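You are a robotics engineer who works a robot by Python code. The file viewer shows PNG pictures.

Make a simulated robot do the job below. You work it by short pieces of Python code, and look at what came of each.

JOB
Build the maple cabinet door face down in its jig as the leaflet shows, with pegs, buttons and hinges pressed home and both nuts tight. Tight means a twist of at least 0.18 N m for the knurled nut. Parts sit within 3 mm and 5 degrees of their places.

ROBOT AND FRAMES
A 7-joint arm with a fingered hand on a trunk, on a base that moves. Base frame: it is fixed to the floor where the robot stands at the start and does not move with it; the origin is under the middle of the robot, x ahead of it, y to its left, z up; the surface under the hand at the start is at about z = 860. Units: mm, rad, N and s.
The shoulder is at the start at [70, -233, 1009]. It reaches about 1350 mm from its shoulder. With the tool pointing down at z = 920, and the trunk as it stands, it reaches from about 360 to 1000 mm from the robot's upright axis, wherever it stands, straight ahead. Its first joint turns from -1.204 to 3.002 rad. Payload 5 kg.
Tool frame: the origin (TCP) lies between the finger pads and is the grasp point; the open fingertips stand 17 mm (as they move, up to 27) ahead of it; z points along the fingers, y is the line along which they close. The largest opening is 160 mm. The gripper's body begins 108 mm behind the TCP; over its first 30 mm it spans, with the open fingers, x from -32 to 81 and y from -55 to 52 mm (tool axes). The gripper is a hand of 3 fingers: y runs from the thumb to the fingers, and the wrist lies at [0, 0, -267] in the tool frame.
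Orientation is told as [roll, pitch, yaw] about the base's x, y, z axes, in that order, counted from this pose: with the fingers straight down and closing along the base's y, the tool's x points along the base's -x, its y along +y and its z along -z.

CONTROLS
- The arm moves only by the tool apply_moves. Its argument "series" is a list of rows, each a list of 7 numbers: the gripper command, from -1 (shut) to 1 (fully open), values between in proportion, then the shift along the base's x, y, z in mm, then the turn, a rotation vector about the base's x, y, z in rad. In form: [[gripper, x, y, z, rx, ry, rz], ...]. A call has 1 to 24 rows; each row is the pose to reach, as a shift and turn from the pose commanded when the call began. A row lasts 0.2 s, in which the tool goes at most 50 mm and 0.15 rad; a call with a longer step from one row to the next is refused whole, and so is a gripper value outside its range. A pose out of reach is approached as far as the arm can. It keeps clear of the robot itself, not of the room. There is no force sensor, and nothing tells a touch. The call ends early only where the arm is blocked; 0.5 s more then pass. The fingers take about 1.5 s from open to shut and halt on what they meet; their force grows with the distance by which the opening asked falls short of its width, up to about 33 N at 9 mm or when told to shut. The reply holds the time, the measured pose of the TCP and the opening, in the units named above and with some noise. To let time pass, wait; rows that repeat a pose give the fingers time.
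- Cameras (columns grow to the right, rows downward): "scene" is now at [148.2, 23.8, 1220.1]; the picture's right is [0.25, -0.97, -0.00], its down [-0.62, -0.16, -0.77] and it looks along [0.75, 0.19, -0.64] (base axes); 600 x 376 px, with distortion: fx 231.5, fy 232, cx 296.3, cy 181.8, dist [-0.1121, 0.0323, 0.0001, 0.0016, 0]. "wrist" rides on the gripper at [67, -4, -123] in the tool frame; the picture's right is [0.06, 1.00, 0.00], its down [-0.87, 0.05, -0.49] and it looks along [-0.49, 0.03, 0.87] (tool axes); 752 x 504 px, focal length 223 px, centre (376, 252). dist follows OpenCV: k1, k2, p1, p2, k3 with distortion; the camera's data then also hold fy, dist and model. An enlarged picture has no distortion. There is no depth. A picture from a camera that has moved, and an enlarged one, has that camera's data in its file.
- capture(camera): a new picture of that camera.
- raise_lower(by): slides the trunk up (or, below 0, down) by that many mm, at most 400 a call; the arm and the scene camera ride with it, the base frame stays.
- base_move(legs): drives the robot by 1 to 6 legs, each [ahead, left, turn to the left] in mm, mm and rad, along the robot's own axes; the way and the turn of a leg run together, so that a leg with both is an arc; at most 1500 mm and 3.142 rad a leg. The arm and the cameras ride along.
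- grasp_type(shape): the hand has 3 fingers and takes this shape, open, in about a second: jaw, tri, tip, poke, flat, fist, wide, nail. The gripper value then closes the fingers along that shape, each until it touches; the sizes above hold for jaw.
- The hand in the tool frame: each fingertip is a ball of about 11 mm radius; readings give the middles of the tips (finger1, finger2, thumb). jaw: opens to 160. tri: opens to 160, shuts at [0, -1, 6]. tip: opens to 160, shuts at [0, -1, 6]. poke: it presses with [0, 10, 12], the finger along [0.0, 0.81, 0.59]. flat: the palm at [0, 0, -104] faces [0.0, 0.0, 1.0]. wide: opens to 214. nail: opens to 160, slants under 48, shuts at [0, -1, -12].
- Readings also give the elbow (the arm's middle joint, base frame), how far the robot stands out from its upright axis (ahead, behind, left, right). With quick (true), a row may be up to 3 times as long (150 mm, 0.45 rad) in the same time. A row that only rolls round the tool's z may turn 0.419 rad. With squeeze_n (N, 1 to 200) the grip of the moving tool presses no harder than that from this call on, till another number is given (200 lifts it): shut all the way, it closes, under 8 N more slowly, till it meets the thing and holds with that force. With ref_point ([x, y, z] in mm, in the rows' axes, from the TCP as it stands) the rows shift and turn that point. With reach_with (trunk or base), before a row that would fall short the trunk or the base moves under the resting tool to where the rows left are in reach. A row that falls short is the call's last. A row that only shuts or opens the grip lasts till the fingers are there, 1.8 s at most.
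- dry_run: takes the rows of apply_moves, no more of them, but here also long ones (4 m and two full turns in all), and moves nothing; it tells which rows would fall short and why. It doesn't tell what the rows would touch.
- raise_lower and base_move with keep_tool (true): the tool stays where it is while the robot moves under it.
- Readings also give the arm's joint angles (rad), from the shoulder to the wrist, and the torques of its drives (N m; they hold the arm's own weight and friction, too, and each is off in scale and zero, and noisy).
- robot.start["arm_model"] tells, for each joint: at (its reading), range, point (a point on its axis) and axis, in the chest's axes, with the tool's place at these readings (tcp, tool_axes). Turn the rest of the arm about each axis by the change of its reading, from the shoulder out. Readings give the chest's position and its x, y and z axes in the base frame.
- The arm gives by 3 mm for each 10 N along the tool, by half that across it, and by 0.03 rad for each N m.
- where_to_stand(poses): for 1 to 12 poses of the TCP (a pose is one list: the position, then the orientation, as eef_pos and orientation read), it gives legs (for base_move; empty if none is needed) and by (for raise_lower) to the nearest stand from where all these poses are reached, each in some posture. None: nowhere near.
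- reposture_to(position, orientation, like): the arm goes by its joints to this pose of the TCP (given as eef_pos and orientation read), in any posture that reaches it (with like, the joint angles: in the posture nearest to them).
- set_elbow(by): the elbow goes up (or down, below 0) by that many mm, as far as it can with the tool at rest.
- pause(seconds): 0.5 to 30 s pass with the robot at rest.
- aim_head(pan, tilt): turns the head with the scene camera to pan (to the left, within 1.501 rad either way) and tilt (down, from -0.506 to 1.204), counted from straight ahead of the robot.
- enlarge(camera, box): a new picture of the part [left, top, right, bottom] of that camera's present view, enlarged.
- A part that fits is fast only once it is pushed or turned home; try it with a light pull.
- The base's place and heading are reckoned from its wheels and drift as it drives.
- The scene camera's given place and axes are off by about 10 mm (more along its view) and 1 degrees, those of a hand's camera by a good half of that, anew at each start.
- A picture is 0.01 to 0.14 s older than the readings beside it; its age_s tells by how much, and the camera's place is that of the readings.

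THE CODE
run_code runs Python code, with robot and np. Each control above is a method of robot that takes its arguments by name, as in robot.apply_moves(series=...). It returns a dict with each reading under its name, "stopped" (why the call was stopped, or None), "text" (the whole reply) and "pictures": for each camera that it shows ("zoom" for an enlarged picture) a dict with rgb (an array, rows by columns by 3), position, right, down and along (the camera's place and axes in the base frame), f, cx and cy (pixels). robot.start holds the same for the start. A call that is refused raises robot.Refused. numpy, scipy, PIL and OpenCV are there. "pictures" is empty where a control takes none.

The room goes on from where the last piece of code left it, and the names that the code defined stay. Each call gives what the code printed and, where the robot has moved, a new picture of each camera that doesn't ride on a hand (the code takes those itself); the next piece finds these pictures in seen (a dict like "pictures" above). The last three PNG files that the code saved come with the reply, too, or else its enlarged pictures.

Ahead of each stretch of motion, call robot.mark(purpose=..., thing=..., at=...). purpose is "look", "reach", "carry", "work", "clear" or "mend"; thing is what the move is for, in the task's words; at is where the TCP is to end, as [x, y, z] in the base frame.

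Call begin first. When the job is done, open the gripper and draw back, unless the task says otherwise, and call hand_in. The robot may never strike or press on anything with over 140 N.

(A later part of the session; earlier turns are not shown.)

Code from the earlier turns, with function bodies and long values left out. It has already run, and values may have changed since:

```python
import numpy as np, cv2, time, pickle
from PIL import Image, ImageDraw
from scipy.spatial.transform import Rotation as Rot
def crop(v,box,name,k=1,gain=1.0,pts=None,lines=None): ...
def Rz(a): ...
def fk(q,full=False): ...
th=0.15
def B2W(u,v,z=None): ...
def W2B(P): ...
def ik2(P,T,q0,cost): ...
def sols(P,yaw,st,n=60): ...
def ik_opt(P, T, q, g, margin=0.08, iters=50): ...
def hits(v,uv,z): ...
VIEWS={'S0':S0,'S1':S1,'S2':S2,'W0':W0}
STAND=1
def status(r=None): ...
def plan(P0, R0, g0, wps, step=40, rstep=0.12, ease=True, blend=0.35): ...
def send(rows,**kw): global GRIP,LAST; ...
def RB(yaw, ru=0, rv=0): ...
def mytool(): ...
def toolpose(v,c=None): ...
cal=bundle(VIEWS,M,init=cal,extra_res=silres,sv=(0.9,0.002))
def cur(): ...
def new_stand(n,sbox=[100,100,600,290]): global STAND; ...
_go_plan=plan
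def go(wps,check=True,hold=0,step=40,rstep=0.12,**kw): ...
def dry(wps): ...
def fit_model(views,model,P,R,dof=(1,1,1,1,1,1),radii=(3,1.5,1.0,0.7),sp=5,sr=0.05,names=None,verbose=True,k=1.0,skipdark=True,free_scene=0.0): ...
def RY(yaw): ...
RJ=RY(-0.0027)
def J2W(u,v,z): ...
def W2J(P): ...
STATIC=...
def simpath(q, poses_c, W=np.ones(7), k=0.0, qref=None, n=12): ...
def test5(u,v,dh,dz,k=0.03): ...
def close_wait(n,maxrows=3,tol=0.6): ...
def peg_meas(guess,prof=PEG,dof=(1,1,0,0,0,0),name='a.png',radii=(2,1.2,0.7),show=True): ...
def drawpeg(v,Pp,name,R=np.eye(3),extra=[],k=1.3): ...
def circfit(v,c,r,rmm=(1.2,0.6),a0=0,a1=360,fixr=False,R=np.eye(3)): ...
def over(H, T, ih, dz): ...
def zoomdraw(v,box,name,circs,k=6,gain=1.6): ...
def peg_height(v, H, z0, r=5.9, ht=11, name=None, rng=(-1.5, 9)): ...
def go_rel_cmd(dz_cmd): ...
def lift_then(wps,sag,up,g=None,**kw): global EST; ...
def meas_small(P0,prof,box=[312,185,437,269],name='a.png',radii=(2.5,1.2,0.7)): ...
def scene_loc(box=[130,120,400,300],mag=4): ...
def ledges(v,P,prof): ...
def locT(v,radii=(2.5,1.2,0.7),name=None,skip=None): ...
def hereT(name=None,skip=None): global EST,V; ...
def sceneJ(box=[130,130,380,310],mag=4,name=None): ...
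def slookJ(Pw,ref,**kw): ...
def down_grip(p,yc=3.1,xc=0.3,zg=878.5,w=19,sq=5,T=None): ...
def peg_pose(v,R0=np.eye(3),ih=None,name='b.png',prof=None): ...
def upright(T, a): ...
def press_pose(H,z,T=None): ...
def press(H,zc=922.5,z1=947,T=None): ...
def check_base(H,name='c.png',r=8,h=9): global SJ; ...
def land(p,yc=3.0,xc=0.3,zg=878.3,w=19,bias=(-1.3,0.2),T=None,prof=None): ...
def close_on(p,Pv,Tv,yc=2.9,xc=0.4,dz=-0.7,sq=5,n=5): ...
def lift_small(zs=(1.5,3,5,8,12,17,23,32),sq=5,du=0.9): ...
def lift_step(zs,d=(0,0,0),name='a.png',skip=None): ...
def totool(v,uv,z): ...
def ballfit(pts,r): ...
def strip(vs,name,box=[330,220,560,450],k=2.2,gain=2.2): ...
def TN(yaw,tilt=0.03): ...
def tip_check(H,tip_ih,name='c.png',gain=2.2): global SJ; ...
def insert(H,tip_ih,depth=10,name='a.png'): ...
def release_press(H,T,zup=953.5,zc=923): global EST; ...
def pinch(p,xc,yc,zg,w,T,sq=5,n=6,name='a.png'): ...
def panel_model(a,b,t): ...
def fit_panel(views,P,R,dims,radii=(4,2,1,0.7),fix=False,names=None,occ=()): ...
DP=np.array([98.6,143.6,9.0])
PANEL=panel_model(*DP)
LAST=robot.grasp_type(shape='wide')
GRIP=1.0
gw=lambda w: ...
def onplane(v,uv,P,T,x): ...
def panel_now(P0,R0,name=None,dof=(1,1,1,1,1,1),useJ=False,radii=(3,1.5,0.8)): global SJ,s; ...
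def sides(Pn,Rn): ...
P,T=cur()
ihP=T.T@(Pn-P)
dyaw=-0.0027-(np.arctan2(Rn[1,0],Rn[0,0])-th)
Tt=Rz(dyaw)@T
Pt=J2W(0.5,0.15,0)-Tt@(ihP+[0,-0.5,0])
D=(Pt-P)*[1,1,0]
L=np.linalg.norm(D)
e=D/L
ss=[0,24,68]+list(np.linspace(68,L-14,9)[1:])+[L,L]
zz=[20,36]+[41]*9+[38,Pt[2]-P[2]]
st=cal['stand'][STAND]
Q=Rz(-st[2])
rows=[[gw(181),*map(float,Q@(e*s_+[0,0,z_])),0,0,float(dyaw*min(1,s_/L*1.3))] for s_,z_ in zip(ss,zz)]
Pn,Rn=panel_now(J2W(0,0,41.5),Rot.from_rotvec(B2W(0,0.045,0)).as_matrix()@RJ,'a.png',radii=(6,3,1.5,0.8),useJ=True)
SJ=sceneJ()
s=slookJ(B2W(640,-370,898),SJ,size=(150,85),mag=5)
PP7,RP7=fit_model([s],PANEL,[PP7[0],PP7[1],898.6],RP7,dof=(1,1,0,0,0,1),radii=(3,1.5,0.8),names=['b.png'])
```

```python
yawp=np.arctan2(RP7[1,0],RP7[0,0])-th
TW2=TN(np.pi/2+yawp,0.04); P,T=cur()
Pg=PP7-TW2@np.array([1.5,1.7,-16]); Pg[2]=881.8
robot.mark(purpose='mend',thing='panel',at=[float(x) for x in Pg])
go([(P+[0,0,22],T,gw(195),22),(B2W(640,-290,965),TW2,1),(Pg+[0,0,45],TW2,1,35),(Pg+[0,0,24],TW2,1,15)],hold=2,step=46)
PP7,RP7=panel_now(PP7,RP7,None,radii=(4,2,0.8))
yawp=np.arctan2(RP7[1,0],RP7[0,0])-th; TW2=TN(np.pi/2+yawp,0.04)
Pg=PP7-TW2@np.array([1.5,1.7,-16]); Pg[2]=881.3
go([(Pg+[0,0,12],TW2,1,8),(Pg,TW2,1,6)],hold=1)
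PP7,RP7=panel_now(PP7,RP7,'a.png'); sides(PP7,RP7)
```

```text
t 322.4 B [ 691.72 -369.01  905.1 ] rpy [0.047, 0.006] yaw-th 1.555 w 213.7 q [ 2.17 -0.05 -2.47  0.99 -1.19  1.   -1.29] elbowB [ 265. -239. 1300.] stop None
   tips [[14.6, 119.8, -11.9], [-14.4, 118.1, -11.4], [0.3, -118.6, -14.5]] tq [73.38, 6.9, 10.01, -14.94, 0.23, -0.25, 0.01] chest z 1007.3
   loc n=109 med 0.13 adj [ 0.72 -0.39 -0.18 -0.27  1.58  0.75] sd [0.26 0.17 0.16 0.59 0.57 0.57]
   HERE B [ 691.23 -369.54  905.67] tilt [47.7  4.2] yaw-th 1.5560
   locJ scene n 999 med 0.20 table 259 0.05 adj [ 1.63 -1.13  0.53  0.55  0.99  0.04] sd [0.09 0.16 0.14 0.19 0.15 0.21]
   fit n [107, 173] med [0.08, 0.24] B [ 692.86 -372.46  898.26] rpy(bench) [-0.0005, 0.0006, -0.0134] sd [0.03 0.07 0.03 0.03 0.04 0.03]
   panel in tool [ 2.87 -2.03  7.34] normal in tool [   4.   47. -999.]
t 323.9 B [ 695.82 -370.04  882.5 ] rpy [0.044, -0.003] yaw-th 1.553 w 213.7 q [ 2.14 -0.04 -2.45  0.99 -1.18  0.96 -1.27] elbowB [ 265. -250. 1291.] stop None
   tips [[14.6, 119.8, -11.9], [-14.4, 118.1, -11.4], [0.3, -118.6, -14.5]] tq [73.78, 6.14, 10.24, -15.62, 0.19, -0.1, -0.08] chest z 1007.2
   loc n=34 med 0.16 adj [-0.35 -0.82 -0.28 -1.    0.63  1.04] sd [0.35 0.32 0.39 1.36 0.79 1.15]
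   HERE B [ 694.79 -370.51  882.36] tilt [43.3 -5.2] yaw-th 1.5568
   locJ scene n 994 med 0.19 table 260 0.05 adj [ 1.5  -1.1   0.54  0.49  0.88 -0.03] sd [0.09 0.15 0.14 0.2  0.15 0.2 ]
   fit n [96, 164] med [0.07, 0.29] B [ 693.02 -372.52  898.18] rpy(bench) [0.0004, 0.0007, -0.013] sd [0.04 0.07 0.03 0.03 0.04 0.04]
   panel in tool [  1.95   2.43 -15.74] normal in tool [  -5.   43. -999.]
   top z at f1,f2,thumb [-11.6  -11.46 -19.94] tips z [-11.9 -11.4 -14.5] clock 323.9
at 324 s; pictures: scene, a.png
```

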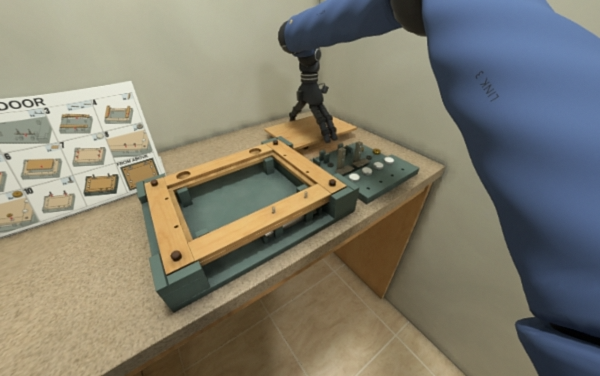

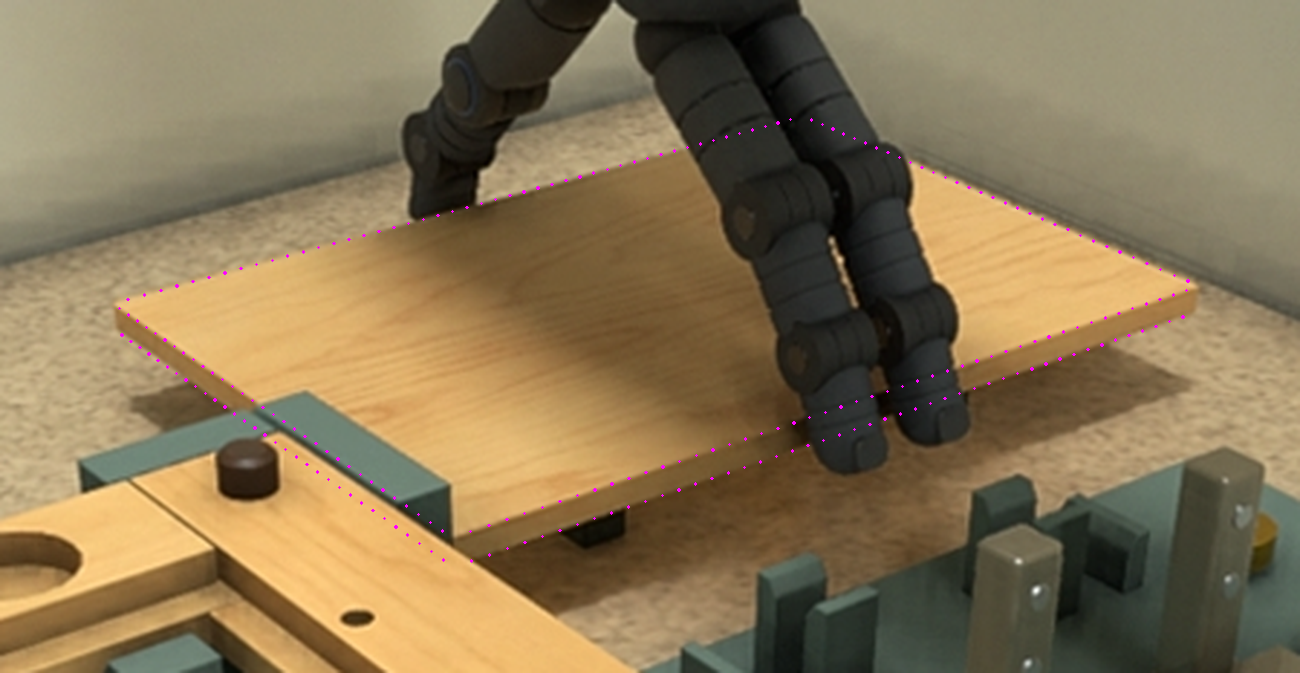

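```python
import inspect
robot.mark(purpose='reach',thing='panel',at=list(map(float,LAST['eef_pos'])))
send([[gw(181),0,0,-0.1*(i%2),0,0,0] for i in range(5)]); status()
Pn,Rn=panel_now(PP7,RP7,'p.png'); sides(Pn,Rn); print(W2B(Pn))
```

```text
t 325.7 B [ 695.08 -369.52  882.1 ] rpy [0.044, -0.003] yaw-th 1.555 w 200.1 q [ 2.14 -0.04 -2.45  0.99 -1.18  0.97 -1.28] elbowB [ 268. -248. 1288.] stop None
   tips [[15.6, 109.9, -6.3], [-15.0, 109.6, -6.5], [0.1, -106.8, -5.9]] tq [71.22, 5.68, 9.41, -15.1, 0.14, -0.19, -0.06] chest z 1007.3
   loc n=44 med 0.26 adj [ 0.32 -0.76  0.45  1.8   1.7   0.2 ] sd [0.33 0.29 0.33 1.19 0.49 1.06]
   HERE B [ 694.69 -370.21  883.07] tilt [45.3 -4.6] yaw-th 1.5564
   locJ scene n 1001 med 0.20 table 261 0.05 adj [ 1.51 -1.17  0.51  0.59  0.94  0.05] sd [0.09 0.16 0.14 0.19 0.15 0.21]
   fit n [83, 163] med [0.09, 0.22] B [ 692.97 -372.35  898.13] rpy(bench) [0.0005, 0.0003, -0.0136] sd [0.04 0.08 0.03 0.03 0.04 0.04]
   panel in tool [  2.1    2.37 -14.98] normal in tool [  -4.   45. -999.]
   top z at f1,f2,thumb [-10.6  -10.48 -19.41] tips z [-6.3 -6.5 -5.9] clock 325.7
[ 692.97 -372.35  898.13]
at 326 s; pictures: scene, p.png
```

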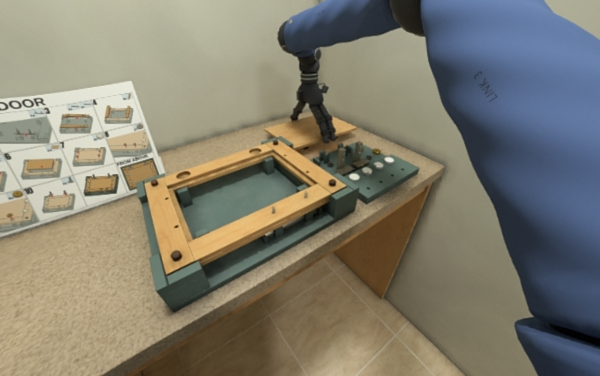

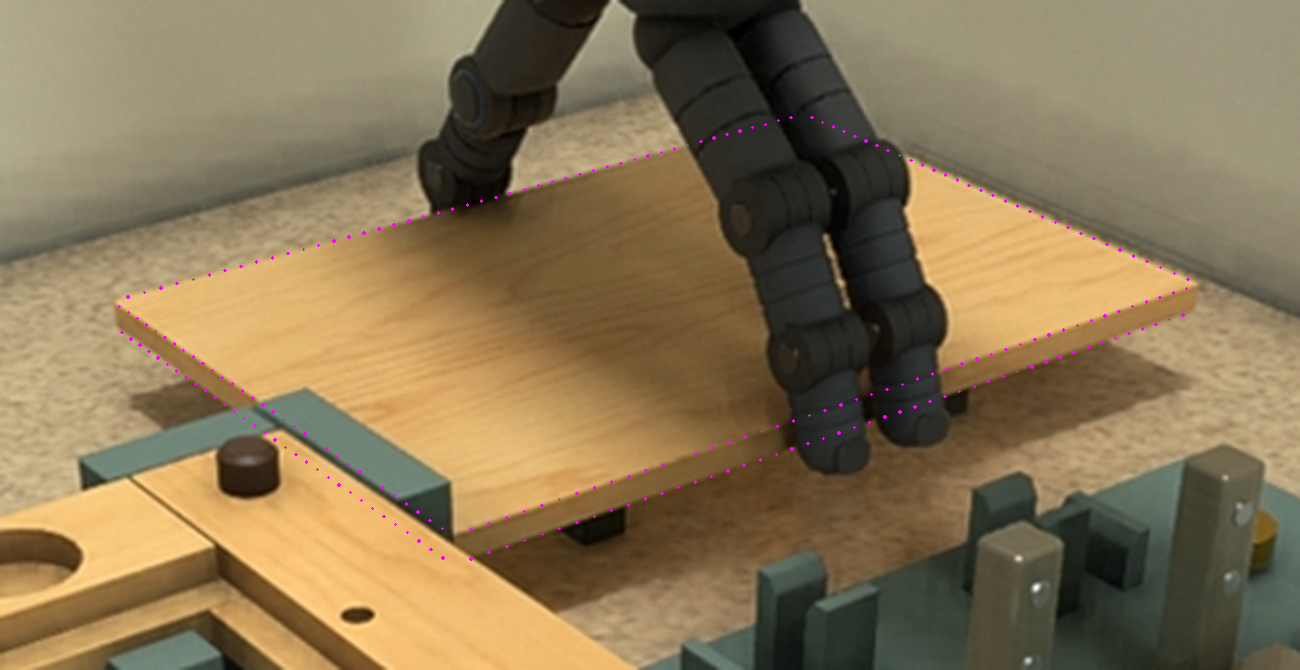

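```python
P,T=cur()
robot.mark(purpose='carry',thing='panel',at=list(map(float,np.array(LAST['eef_pos'])+[0,0,12])))
send([[GRIP,0,0,z,0,0,0] for z in (1.5,4,7.5,10.5,12)]); status()
Pn2,Rn2=panel_now(Pn+[0,0,10.5],Rn,'p.png'); sides(Pn2,Rn2); print(W2B(Pn2))
```

```text
t 327.1 B [ 695.82 -370.64  893.3 ] rpy [0.043, -0.005] yaw-th 1.553 w 201.3 q [ 2.15 -0.05 -2.46  0.99 -1.18  0.98 -1.28] elbowB [ 265. -245. 1294.] stop None
   tips [[14.8, 109.2, -5.1], [-15.2, 109.2, -5.2], [0.1, -106.8, -5.9]] tq [77.04, 7.39, 10.66, -16.31, 0.1, -0.27, -0.02] chest z 1007.2
   loc n=51 med 0.22 adj [-0.6  -0.78 -0.41  0.69 -1.42  2.26] sd [0.3  0.27 0.31 1.06 0.63 0.87]
   HERE B [ 694.6  -370.16  893.53] tilt [40.5 -7.1] yaw-th 1.5570
   locJ scene n 1002 med 0.19 table 263 0.05 adj [ 1.48 -1.21  0.51  0.59  0.93  0.06] sd [0.09 0.15 0.13 0.19 0.15 0.21]
   fit n [63, 170] med [0.08, 0.17] B [ 692.9  -372.56  907.64] rpy(bench) [0.0114, -0.0187, -0.0159] sd [0.06 0.08 0.04 0.04 0.04 0.05]
   panel in tool [  2.32   2.23 -14.04] normal in tool [   4.   59. -998.]
   top z at f1,f2,thumb [ -8.14  -8.27 -19.9 ] tips z [-5.1 -5.2 -5.9] clock 327.1
[ 692.9  -372.56  907.64]
at 327 s; pictures: scene, p.png
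```

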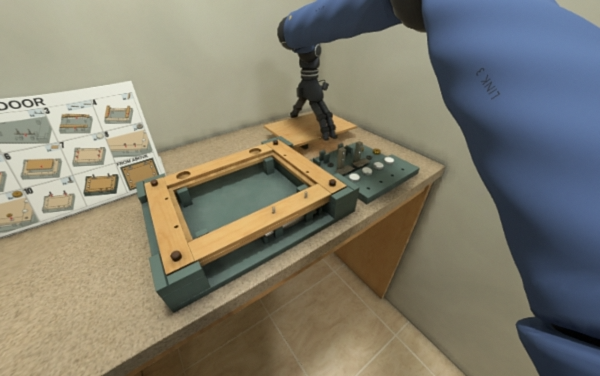

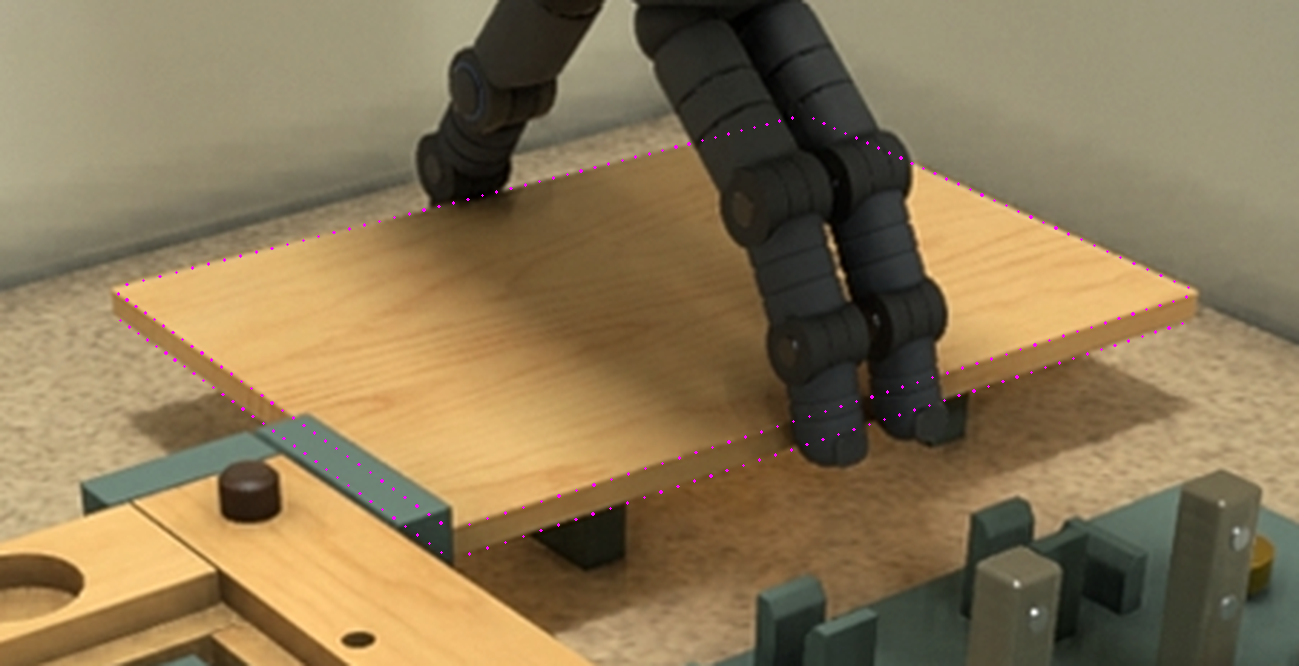

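```python
send([[GRIP,0,0,z,0,0,0] for z in (1.5,4.5,8,10)]); status()
Pn3,Rn3=panel_now(Pn2+[0,0,9.5],Rn2,'p.png'); sides(Pn3,Rn3); print(W2B(Pn3))
```

```text
t 328.3 B [ 695.26 -369.04  909.3 ] rpy [0.059, 0.0] yaw-th 1.553 w 151.4 q [ 2.17 -0.08 -2.5   0.95 -1.2   1.04 -1.32] elbowB [ 272. -232. 1296.] stop None
   tips [[13.8, 83.7, 7.7], [-14.8, 83.7, 8.2], [0.0, -78.0, 7.2]] tq [66.23, 6.79, 8.48, -12.57, 0.44, -0.3, -0.01] chest z 1007.3
   loc n=63 med 0.78 adj [  1.42   0.29  -1.39 -11.27  -1.95   3.72] sd [0.35 0.38 0.55 1.28 1.99 1.18]
   HERE B [ 694.49 -369.94  906.  ] tilt [57.1  7.7] yaw-th 1.5567
   locJ scene n 1000 med 0.19 table 248 0.05 adj [ 1.55 -1.1   0.46  0.53  0.92 -0.03] sd [0.09 0.16 0.14 0.21 0.15 0.2 ]
   fit n [22, 86] med [0.17, 0.53] B [ 693.19 -370.68  917.14] rpy(bench) [0.0019, -0.0182, -0.0221] sd [0.11 0.18 0.07 0.08 0.1  0.11]
   panel in tool [  0.84   1.93 -11.05] normal in tool [   9.   75. -997.]
   top z at f1,f2,thumb [ -3.47  -3.75 -18.51] tips z [7.7 8.2 7.2] clock 328.3
[ 693.19 -370.68  917.14]
at 329 s; pictures: scene, p.png
```

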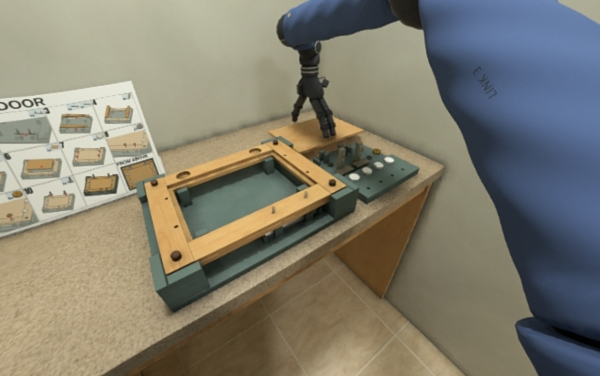

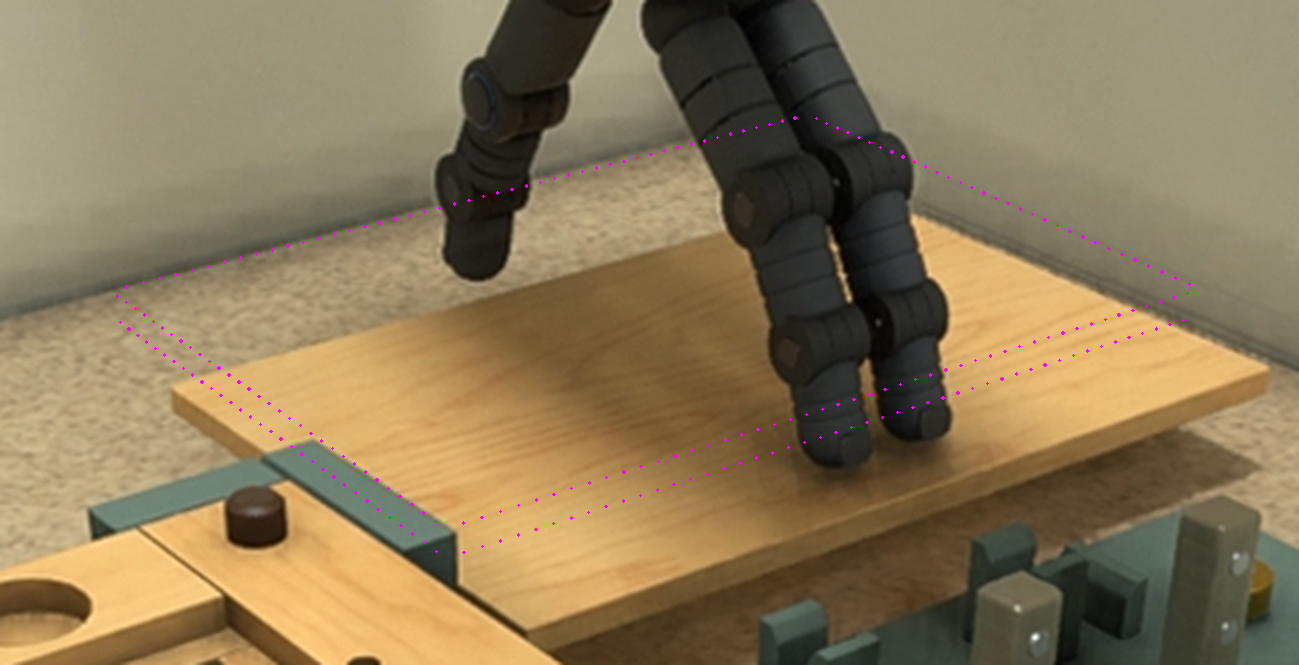

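```python
P8=B2W(665,-372.4,898.2)
Pn,Rn=panel_now(P8,RP7,'p.png',radii=(10,6,3,1.5,0.8)); print(W2B(Pn))
crop(V,[0,0,V.img.shape[1],V.img.shape[0]],'w.png',1,1.3)
```

```text
loc n=119 med 0.14 adj [-0.07 -0.17 -0.09 -0.54 -0.11 -0.99] sd [0.23 0.17 0.16 0.6  0.48 0.55]
   HERE B [ 693.65 -370.82  903.74] tilt [45.8 -3.4] yaw-th 1.5553
   locJ scene n 1004 med 0.20 table 248 0.06 adj [ 1.53 -1.1   0.48  0.55  0.93 -0.05] sd [0.09 0.16 0.14 0.21 0.15 0.21]
   fit n [100, 167] med [0.05, 0.19] B [ 660.99 -371.87  898.32] rpy(bench) [-0.0002, 0.001, -0.012] sd [0.03 0.07 0.03 0.03 0.04 0.03]
   panel in tool [ 1.57 32.36  6.9 ] normal in tool [  -4.   45. -999.]
[ 660.99 -371.87  898.32]
at 329 s; pictures: p.png, w.png
```

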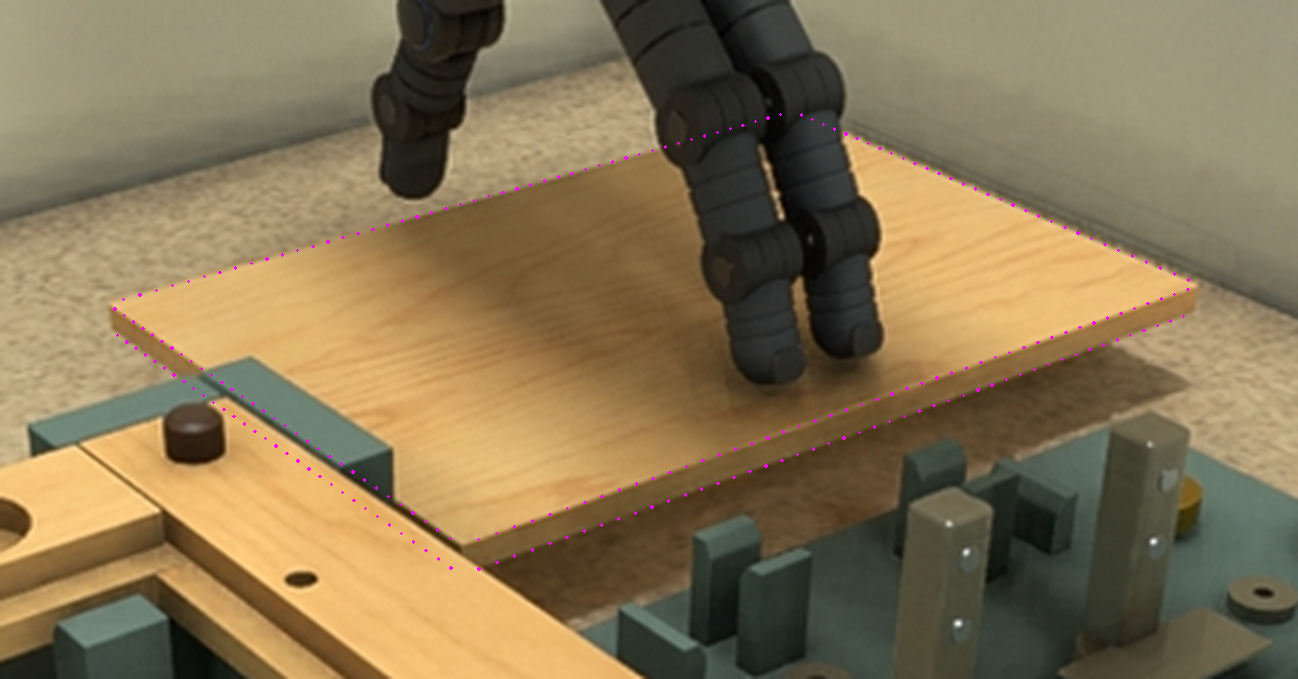

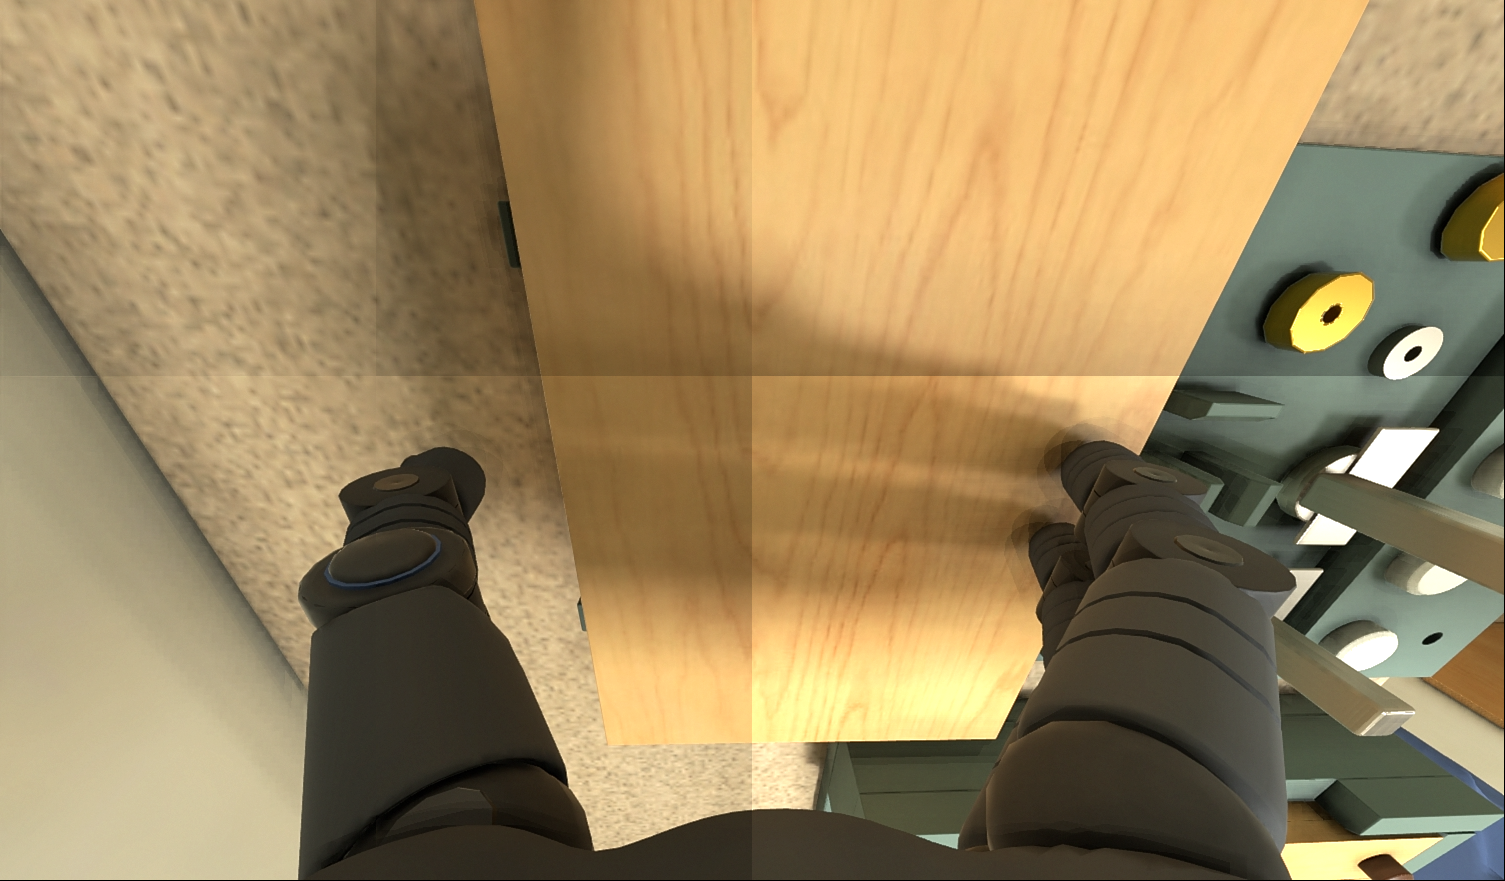

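```python
PP8,RP8=Pn.copy(),Rn.copy()
r=robot.capture(camera='scene'); print({k:r[k] for k in r if k not in('pictures','text')})
print(robot.start['arm_model'])
import types
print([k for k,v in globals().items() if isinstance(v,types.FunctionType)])
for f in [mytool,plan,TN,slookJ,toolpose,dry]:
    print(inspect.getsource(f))
s=slookJ(B2W(690,-372,1080),SJ,size=(260,260),mag=4); crop(s,[0,0,s.img.shape[1],s.img.shape[0]],'s.png',1,1.3)
print({k:(W2B(v[1]).round(1)) for k,v in STATIC.items()})
```

```text
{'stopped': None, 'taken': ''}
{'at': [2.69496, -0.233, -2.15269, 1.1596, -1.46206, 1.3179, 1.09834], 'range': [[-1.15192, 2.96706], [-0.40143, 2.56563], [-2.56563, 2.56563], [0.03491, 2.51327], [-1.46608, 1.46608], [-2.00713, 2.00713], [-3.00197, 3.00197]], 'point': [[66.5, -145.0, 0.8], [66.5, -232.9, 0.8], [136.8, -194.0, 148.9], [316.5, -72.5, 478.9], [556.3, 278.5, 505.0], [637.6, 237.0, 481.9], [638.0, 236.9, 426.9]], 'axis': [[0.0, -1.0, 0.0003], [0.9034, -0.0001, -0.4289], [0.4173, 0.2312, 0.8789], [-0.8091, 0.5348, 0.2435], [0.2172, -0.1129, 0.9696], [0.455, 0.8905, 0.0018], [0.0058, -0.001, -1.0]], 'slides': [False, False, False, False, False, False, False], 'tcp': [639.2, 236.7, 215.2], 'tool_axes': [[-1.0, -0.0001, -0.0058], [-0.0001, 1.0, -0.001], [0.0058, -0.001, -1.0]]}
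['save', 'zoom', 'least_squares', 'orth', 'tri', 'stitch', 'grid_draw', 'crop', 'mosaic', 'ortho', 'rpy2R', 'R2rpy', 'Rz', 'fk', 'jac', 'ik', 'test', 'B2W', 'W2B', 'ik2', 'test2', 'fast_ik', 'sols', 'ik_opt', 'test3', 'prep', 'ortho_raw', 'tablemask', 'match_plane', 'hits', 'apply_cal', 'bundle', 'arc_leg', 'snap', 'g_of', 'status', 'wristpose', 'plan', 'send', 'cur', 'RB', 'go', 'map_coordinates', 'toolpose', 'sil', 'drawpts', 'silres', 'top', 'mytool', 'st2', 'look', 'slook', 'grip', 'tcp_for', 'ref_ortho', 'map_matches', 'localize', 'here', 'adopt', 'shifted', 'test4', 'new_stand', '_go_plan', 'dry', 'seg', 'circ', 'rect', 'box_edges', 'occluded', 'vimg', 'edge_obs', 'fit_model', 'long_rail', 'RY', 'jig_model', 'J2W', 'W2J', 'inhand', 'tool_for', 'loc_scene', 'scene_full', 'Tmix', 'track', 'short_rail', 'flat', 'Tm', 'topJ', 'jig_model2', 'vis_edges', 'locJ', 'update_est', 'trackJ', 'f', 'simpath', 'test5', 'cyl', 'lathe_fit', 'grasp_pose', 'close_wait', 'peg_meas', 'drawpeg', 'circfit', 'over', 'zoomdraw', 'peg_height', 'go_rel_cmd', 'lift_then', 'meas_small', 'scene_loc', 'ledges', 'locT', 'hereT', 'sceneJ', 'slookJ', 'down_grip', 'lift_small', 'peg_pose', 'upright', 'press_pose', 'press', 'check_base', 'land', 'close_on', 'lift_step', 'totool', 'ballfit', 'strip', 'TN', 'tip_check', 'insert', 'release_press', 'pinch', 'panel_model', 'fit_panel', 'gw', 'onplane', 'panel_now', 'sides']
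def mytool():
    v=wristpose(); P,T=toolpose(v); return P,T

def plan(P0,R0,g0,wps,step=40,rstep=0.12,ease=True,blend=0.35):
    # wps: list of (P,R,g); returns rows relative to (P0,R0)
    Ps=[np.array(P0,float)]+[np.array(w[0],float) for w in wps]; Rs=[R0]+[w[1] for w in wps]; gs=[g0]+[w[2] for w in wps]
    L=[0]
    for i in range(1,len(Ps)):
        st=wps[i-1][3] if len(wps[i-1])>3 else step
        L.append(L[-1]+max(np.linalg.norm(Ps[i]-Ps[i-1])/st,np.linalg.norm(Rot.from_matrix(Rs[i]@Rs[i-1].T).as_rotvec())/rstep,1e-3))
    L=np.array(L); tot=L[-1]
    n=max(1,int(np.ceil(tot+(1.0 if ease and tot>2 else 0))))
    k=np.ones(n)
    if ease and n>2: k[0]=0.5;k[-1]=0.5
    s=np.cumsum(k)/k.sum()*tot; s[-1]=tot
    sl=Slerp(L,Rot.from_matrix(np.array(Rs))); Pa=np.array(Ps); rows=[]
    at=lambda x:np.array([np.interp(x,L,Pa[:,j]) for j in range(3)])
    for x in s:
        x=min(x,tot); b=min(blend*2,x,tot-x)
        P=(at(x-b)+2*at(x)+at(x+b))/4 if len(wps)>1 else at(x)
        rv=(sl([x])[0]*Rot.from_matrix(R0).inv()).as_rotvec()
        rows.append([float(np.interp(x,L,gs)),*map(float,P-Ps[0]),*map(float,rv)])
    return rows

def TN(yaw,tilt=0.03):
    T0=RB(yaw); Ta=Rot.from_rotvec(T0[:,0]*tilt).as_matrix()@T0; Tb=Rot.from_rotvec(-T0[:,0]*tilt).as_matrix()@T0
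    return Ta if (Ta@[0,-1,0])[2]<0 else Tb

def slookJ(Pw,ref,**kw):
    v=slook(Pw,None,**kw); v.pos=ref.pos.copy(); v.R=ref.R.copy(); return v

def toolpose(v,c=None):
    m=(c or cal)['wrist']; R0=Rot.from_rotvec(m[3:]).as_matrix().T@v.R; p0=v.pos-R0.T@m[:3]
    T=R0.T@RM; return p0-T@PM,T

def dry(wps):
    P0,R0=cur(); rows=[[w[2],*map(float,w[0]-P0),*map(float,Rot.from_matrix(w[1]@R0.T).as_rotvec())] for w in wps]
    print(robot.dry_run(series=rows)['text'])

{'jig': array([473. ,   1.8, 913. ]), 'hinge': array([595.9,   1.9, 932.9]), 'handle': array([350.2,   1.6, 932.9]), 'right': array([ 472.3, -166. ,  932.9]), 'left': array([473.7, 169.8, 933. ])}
at 329 s; pictures: s.png
```

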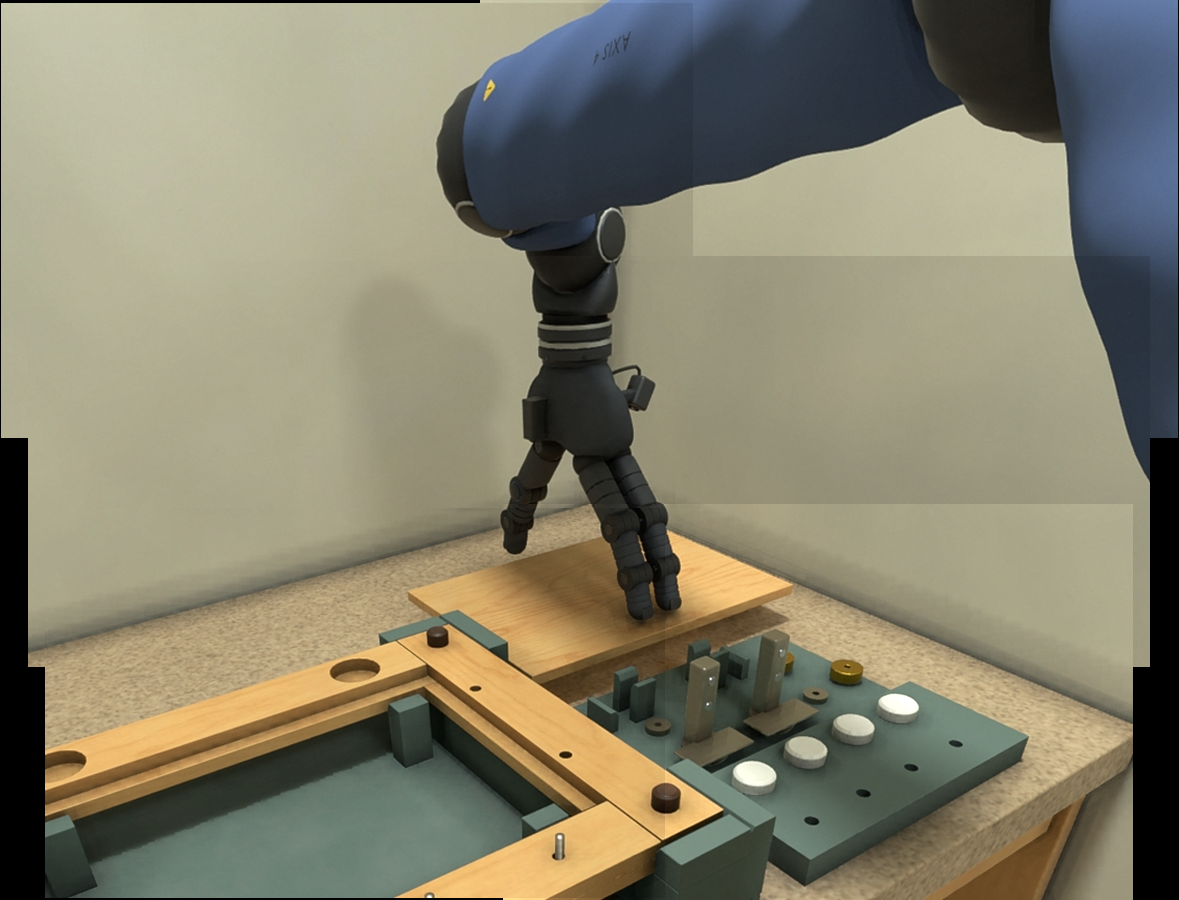

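```python
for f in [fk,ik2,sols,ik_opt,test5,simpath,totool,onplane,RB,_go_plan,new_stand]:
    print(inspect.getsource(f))
P,T=cur()
def tl(v,px,x):
    # pixel -> tool coords on plane tool-x = x
    d=v.ray(np.array([px],float))[0] if hasattr(v,'ray') else None
    o=T.T@(v.pos-P); d=T.T@d; return (o+d*(x-o[0])/d[0]).round(1)
print([a for a in dir(V) if not a.startswith('_')])
print(cal['stand'],STAND)
```

```text
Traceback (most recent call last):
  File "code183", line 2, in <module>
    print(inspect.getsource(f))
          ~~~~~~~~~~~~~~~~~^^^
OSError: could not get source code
at 329 s; pictures: none, as the robot has not moved
```

```python
P,T=cur()
print('V size',V.img.shape, s.img.shape)
k=V.img.shape[1]/1505
for n,px,x in [('f1 distal',(1155,474),28),('f1 mid',(1210,549),29),('f1 tip',(1097,470),15),('th distal',(396,482),14),('th mid',(384,555),16),('th tip',(452,480),0)]:
    print(n,onplane(V,np.array(px)*k,P,T,x))
# wrist girth from the scene picture (distance of silhouette rays to the tool axis)
k=s.img.shape[1]/1179
def axd(px):
    X=hits(s,np.array([px],float)*k,900)[0]; d=(X-s.pos); d/=np.linalg.norm(d); a=T[:,2]; n=np.cross(d,a); n/=np.linalg.norm(n)
    dist=(P-s.pos)@n; A=np.c_[d,-a]; t=np.linalg.lstsq(A,P-s.pos,rcond=None)[0]; return round(dist,1),round(t[1],1)
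for px in [(539,340),(611,340),(532,295),(617,295),(527,255),(625,235),(503,240),(437,160),(633,430),(523,420),(655,385)]:
    X=s.pos+ (np.array([[(px[0]*k-s.cx)/s.f,(px[1]*k-s.cy)/s.f,1]])@s.R)[0]
    d=X-s.pos; d/=np.linalg.norm(d); a=T[:,2]; n=np.cross(d,a); n/=np.linalg.norm(n)
    t=np.linalg.lstsq(np.c_[d,-a],P-s.pos,rcond=None)[0]; print(px,round((P-s.pos)@n,1),round(t[1],1))
print([ (k,getattr(v,'cam',None),np.round(getattr(v,'tips',np.zeros((3,3)))[:,1]).tolist()) for k,v in VIEWS.items()])
```

```text
V size (881, 1505, 3) (900, 1179, 3)
f1 distal [ 28.   95.9 -31.8]
f1 mid [ 29.   76.7 -67. ]
f1 tip [ 15.  109.4   0.5]
th distal [ 14.  -95.  -27.2]
th mid [ 16.  -73.6 -61. ]
th tip [   0.  -101.5    2.2]
(539, 340) -28.4 -194.2
(611, 340) 29.4 -192.2
(532, 295) -33.0 -226.5
(617, 295) 33.7 -224.1
(527, 255) -35.9 -253.9
(625, 235) 39.1 -264.2
(503, 240) -53.8 -264.6
(437, 160) -99.4 -316.8
(633, 430) 48.8 -123.0
(523, 420) -43.7 -133.8
(655, 385) 65.8 -158.1
[('S0', 'scene', [0.0, 0.0, 0.0]), ('S1', 'scene', [0.0, 0.0, 0.0]), ('S2', 'scene', [0.0, 0.0, 0.0]), ('W0', 'wrist', [90.0, 90.0, -92.0]), ('S3', 'scene', [89.0, 90.0, -92.0]), ('W1', 'wrist', [89.0, 90.0, -92.0]), ('W2', 'wrist', [42.0, 42.0, -44.0]), ('S4', 'scene', [42.0, 42.0, -44.0]), ('W3', 'wrist', [20.0, 20.0, -22.0]), ('S5', 'scene', [20.0, 20.0, -22.0]), ('W4', 'wrist', [62.0, 63.0, -65.0]), ('W7', 'wrist', [90.0, 89.0, -90.0])]
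at 329 s; pictures: none, as the robot has not moved
```

```python
for kx in ['W2','W3']:
    v=VIEWS[kx]; print(kx,v.img.shape,v.tips)
v=VIEWS['W3']; crop(v,[0,0,v.img.shape[1],v.img.shape[0]],'w3.png',1,1.3)
v=VIEWS['W2']; crop(v,[0,0,v.img.shape[1],v.img.shape[0]],'w2.png',1,1.3)
```

```text
W2 (1521, 3009, 3) [[ 15.1  42.1   4.1]
 [-14.5  42.    5.3]
 [  0.1 -43.9   3.1]]
W3 (1281, 1801, 3) [[ 15.3  19.6 -14. ]
 [-15.   20.2 -13.6]
 [  0.8 -21.8 -15.3]]
at 329 s; pictures: w3.png
```

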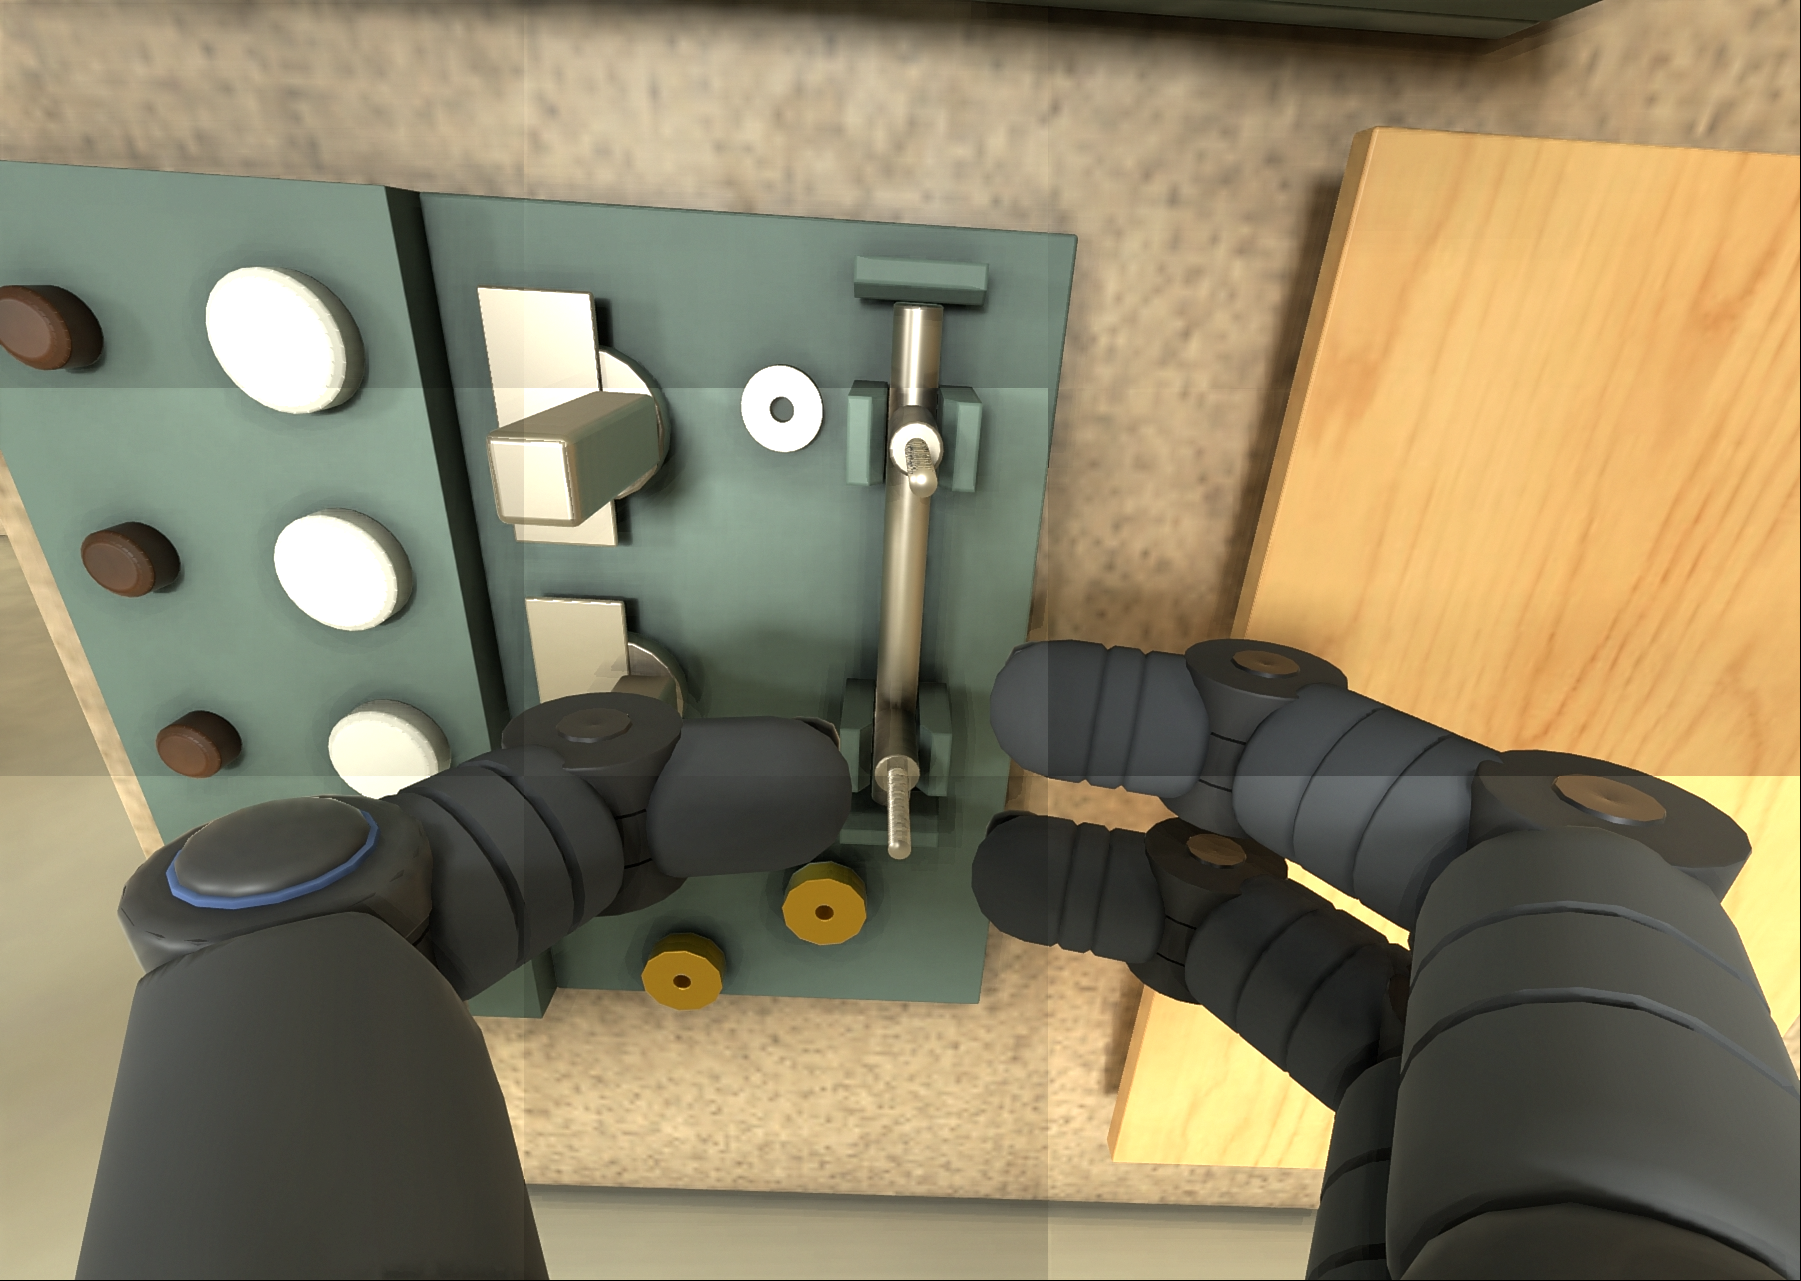

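```python
v=VIEWS['W2']; im=Image.fromarray(v.img.astype(np.uint8)).resize((v.img.shape[1]//2,v.img.shape[0]//2)); im.save('w2s.png'); print(im.size)
```

```text
(1504, 760)
at 329 s; pictures: w2s.png
```

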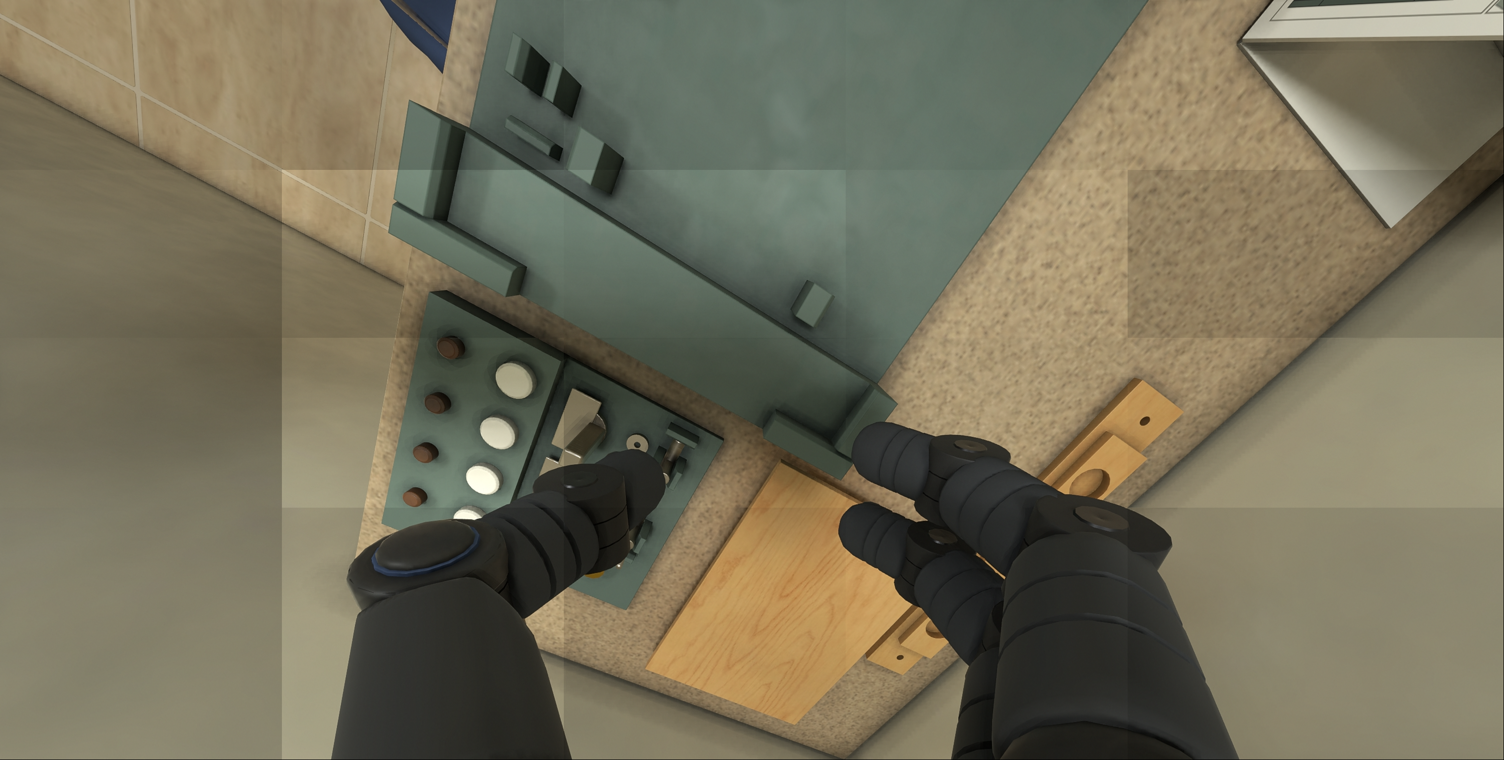

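```python
def tlv(v,px,x):
    Pv,Tv=toolpose(v); d=(np.array([(px[0]-v.cx)/v.f,(px[1]-v.cy)/v.f,1])@v.R); C=Tv.T@(v.pos-Pv); D=Tv.T@d
    return (C+D*(x-C[0])/D[0]).round(1)
v=VIEWS['W2']
for n,px,xs in [('f1 tip',(884,453),[15]),('f2 tip',(868,531),[-15]),('f1 distal',(972,448),[27,28,29]),('f2 distal',(940,539),[-3,-2,-1]),('f1 mid',(1101,518),[28,30]),('th tip',(633,482),[0]),('th distal',(579,482),[14,16]),('th mid',(426,546),[16,19])]:
    print(n,[tlv(v,np.array(px)*2,x).tolist() for x in xs])
v=VIEWS['W3']
for n,px,xs in [('f1 tip',(1060,710),[15]),('f2 tip',(1037,878),[-15]),('f1 distal',(1266,662),[27,28,29]),('f2 distal',(1217,850),[-3,-2,-1]),('f1 mid',(1610,798),[28,30]),('th tip',(775,795),[0]),('th distal',(593,724),[14,16]),('th mid',(272,848),[16,19])]:
    print(n,[tlv(v,np.array(px),x).tolist() for x in xs])
v=V
for n,px,xs in [('f1 distal',(1155,474),[27,28,29]),('f1 mid',(1210,549),[28,30]),('th distal',(396,482),[14,16]),('th mid',(384,555),[16,19])]:
    print(n,[tlv(v,np.array(px),x).tolist() for x in xs])
```

```text
f1 tip [[15.0, 41.2, 6.6]]
f2 tip [[-15.0, 40.9, 5.5]]
f1 distal [[27.0, 57.0, -17.0], [28.0, 55.5, -19.7], [29.0, 54.0, -22.4]]
f2 distal [[-3.0, 55.9, -16.8], [-2.0, 55.1, -18.4], [-1.0, 54.2, -20.0]]
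f1 mid [[28.0, 65.6, -55.6], [30.0, 62.2, -59.2]]
th tip [[0.0, -42.9, 6.7]]
th distal [[14.0, -49.6, -22.6], [16.0, -48.1, -26.5]]
th mid [[16.0, -67.9, -57.5], [19.0, -64.4, -61.6]]
f1 tip [[15.0, 20.1, -12.8]]
f2 tip [[-15.0, 20.4, -13.1]]
f1 distal [[27.0, 44.8, -20.7], [28.0, 43.6, -23.3], [29.0, 42.4, -25.9]]
f2 distal [[-3.0, 44.9, -20.9], [-2.0, 44.2, -22.4], [-1.0, 43.5, -23.9]]
f1 mid [[28.0, 66.2, -55.9], [30.0, 62.7, -59.6]]
th tip [[0.0, -21.5, -15.4]]
th distal [[14.0, -45.1, -22.1], [16.0, -43.7, -26.1]]
th mid [[16.0, -66.4, -56.7], [19.0, -63.0, -60.9]]
f1 distal [[27.0, 98.4, -29.4], [28.0, 95.9, -31.8], [29.0, 93.5, -34.2]]
f1 mid [[28.0, 78.7, -65.4], [30.0, 74.6, -68.6]]
th distal [[14.0, -95.0, -27.2], [16.0, -91.8, -31.0]]
th mid [[16.0, -73.6, -61.0], [19.0, -69.8, -64.9]]
at 329 s; pictures: none, as the robot has not moved
```

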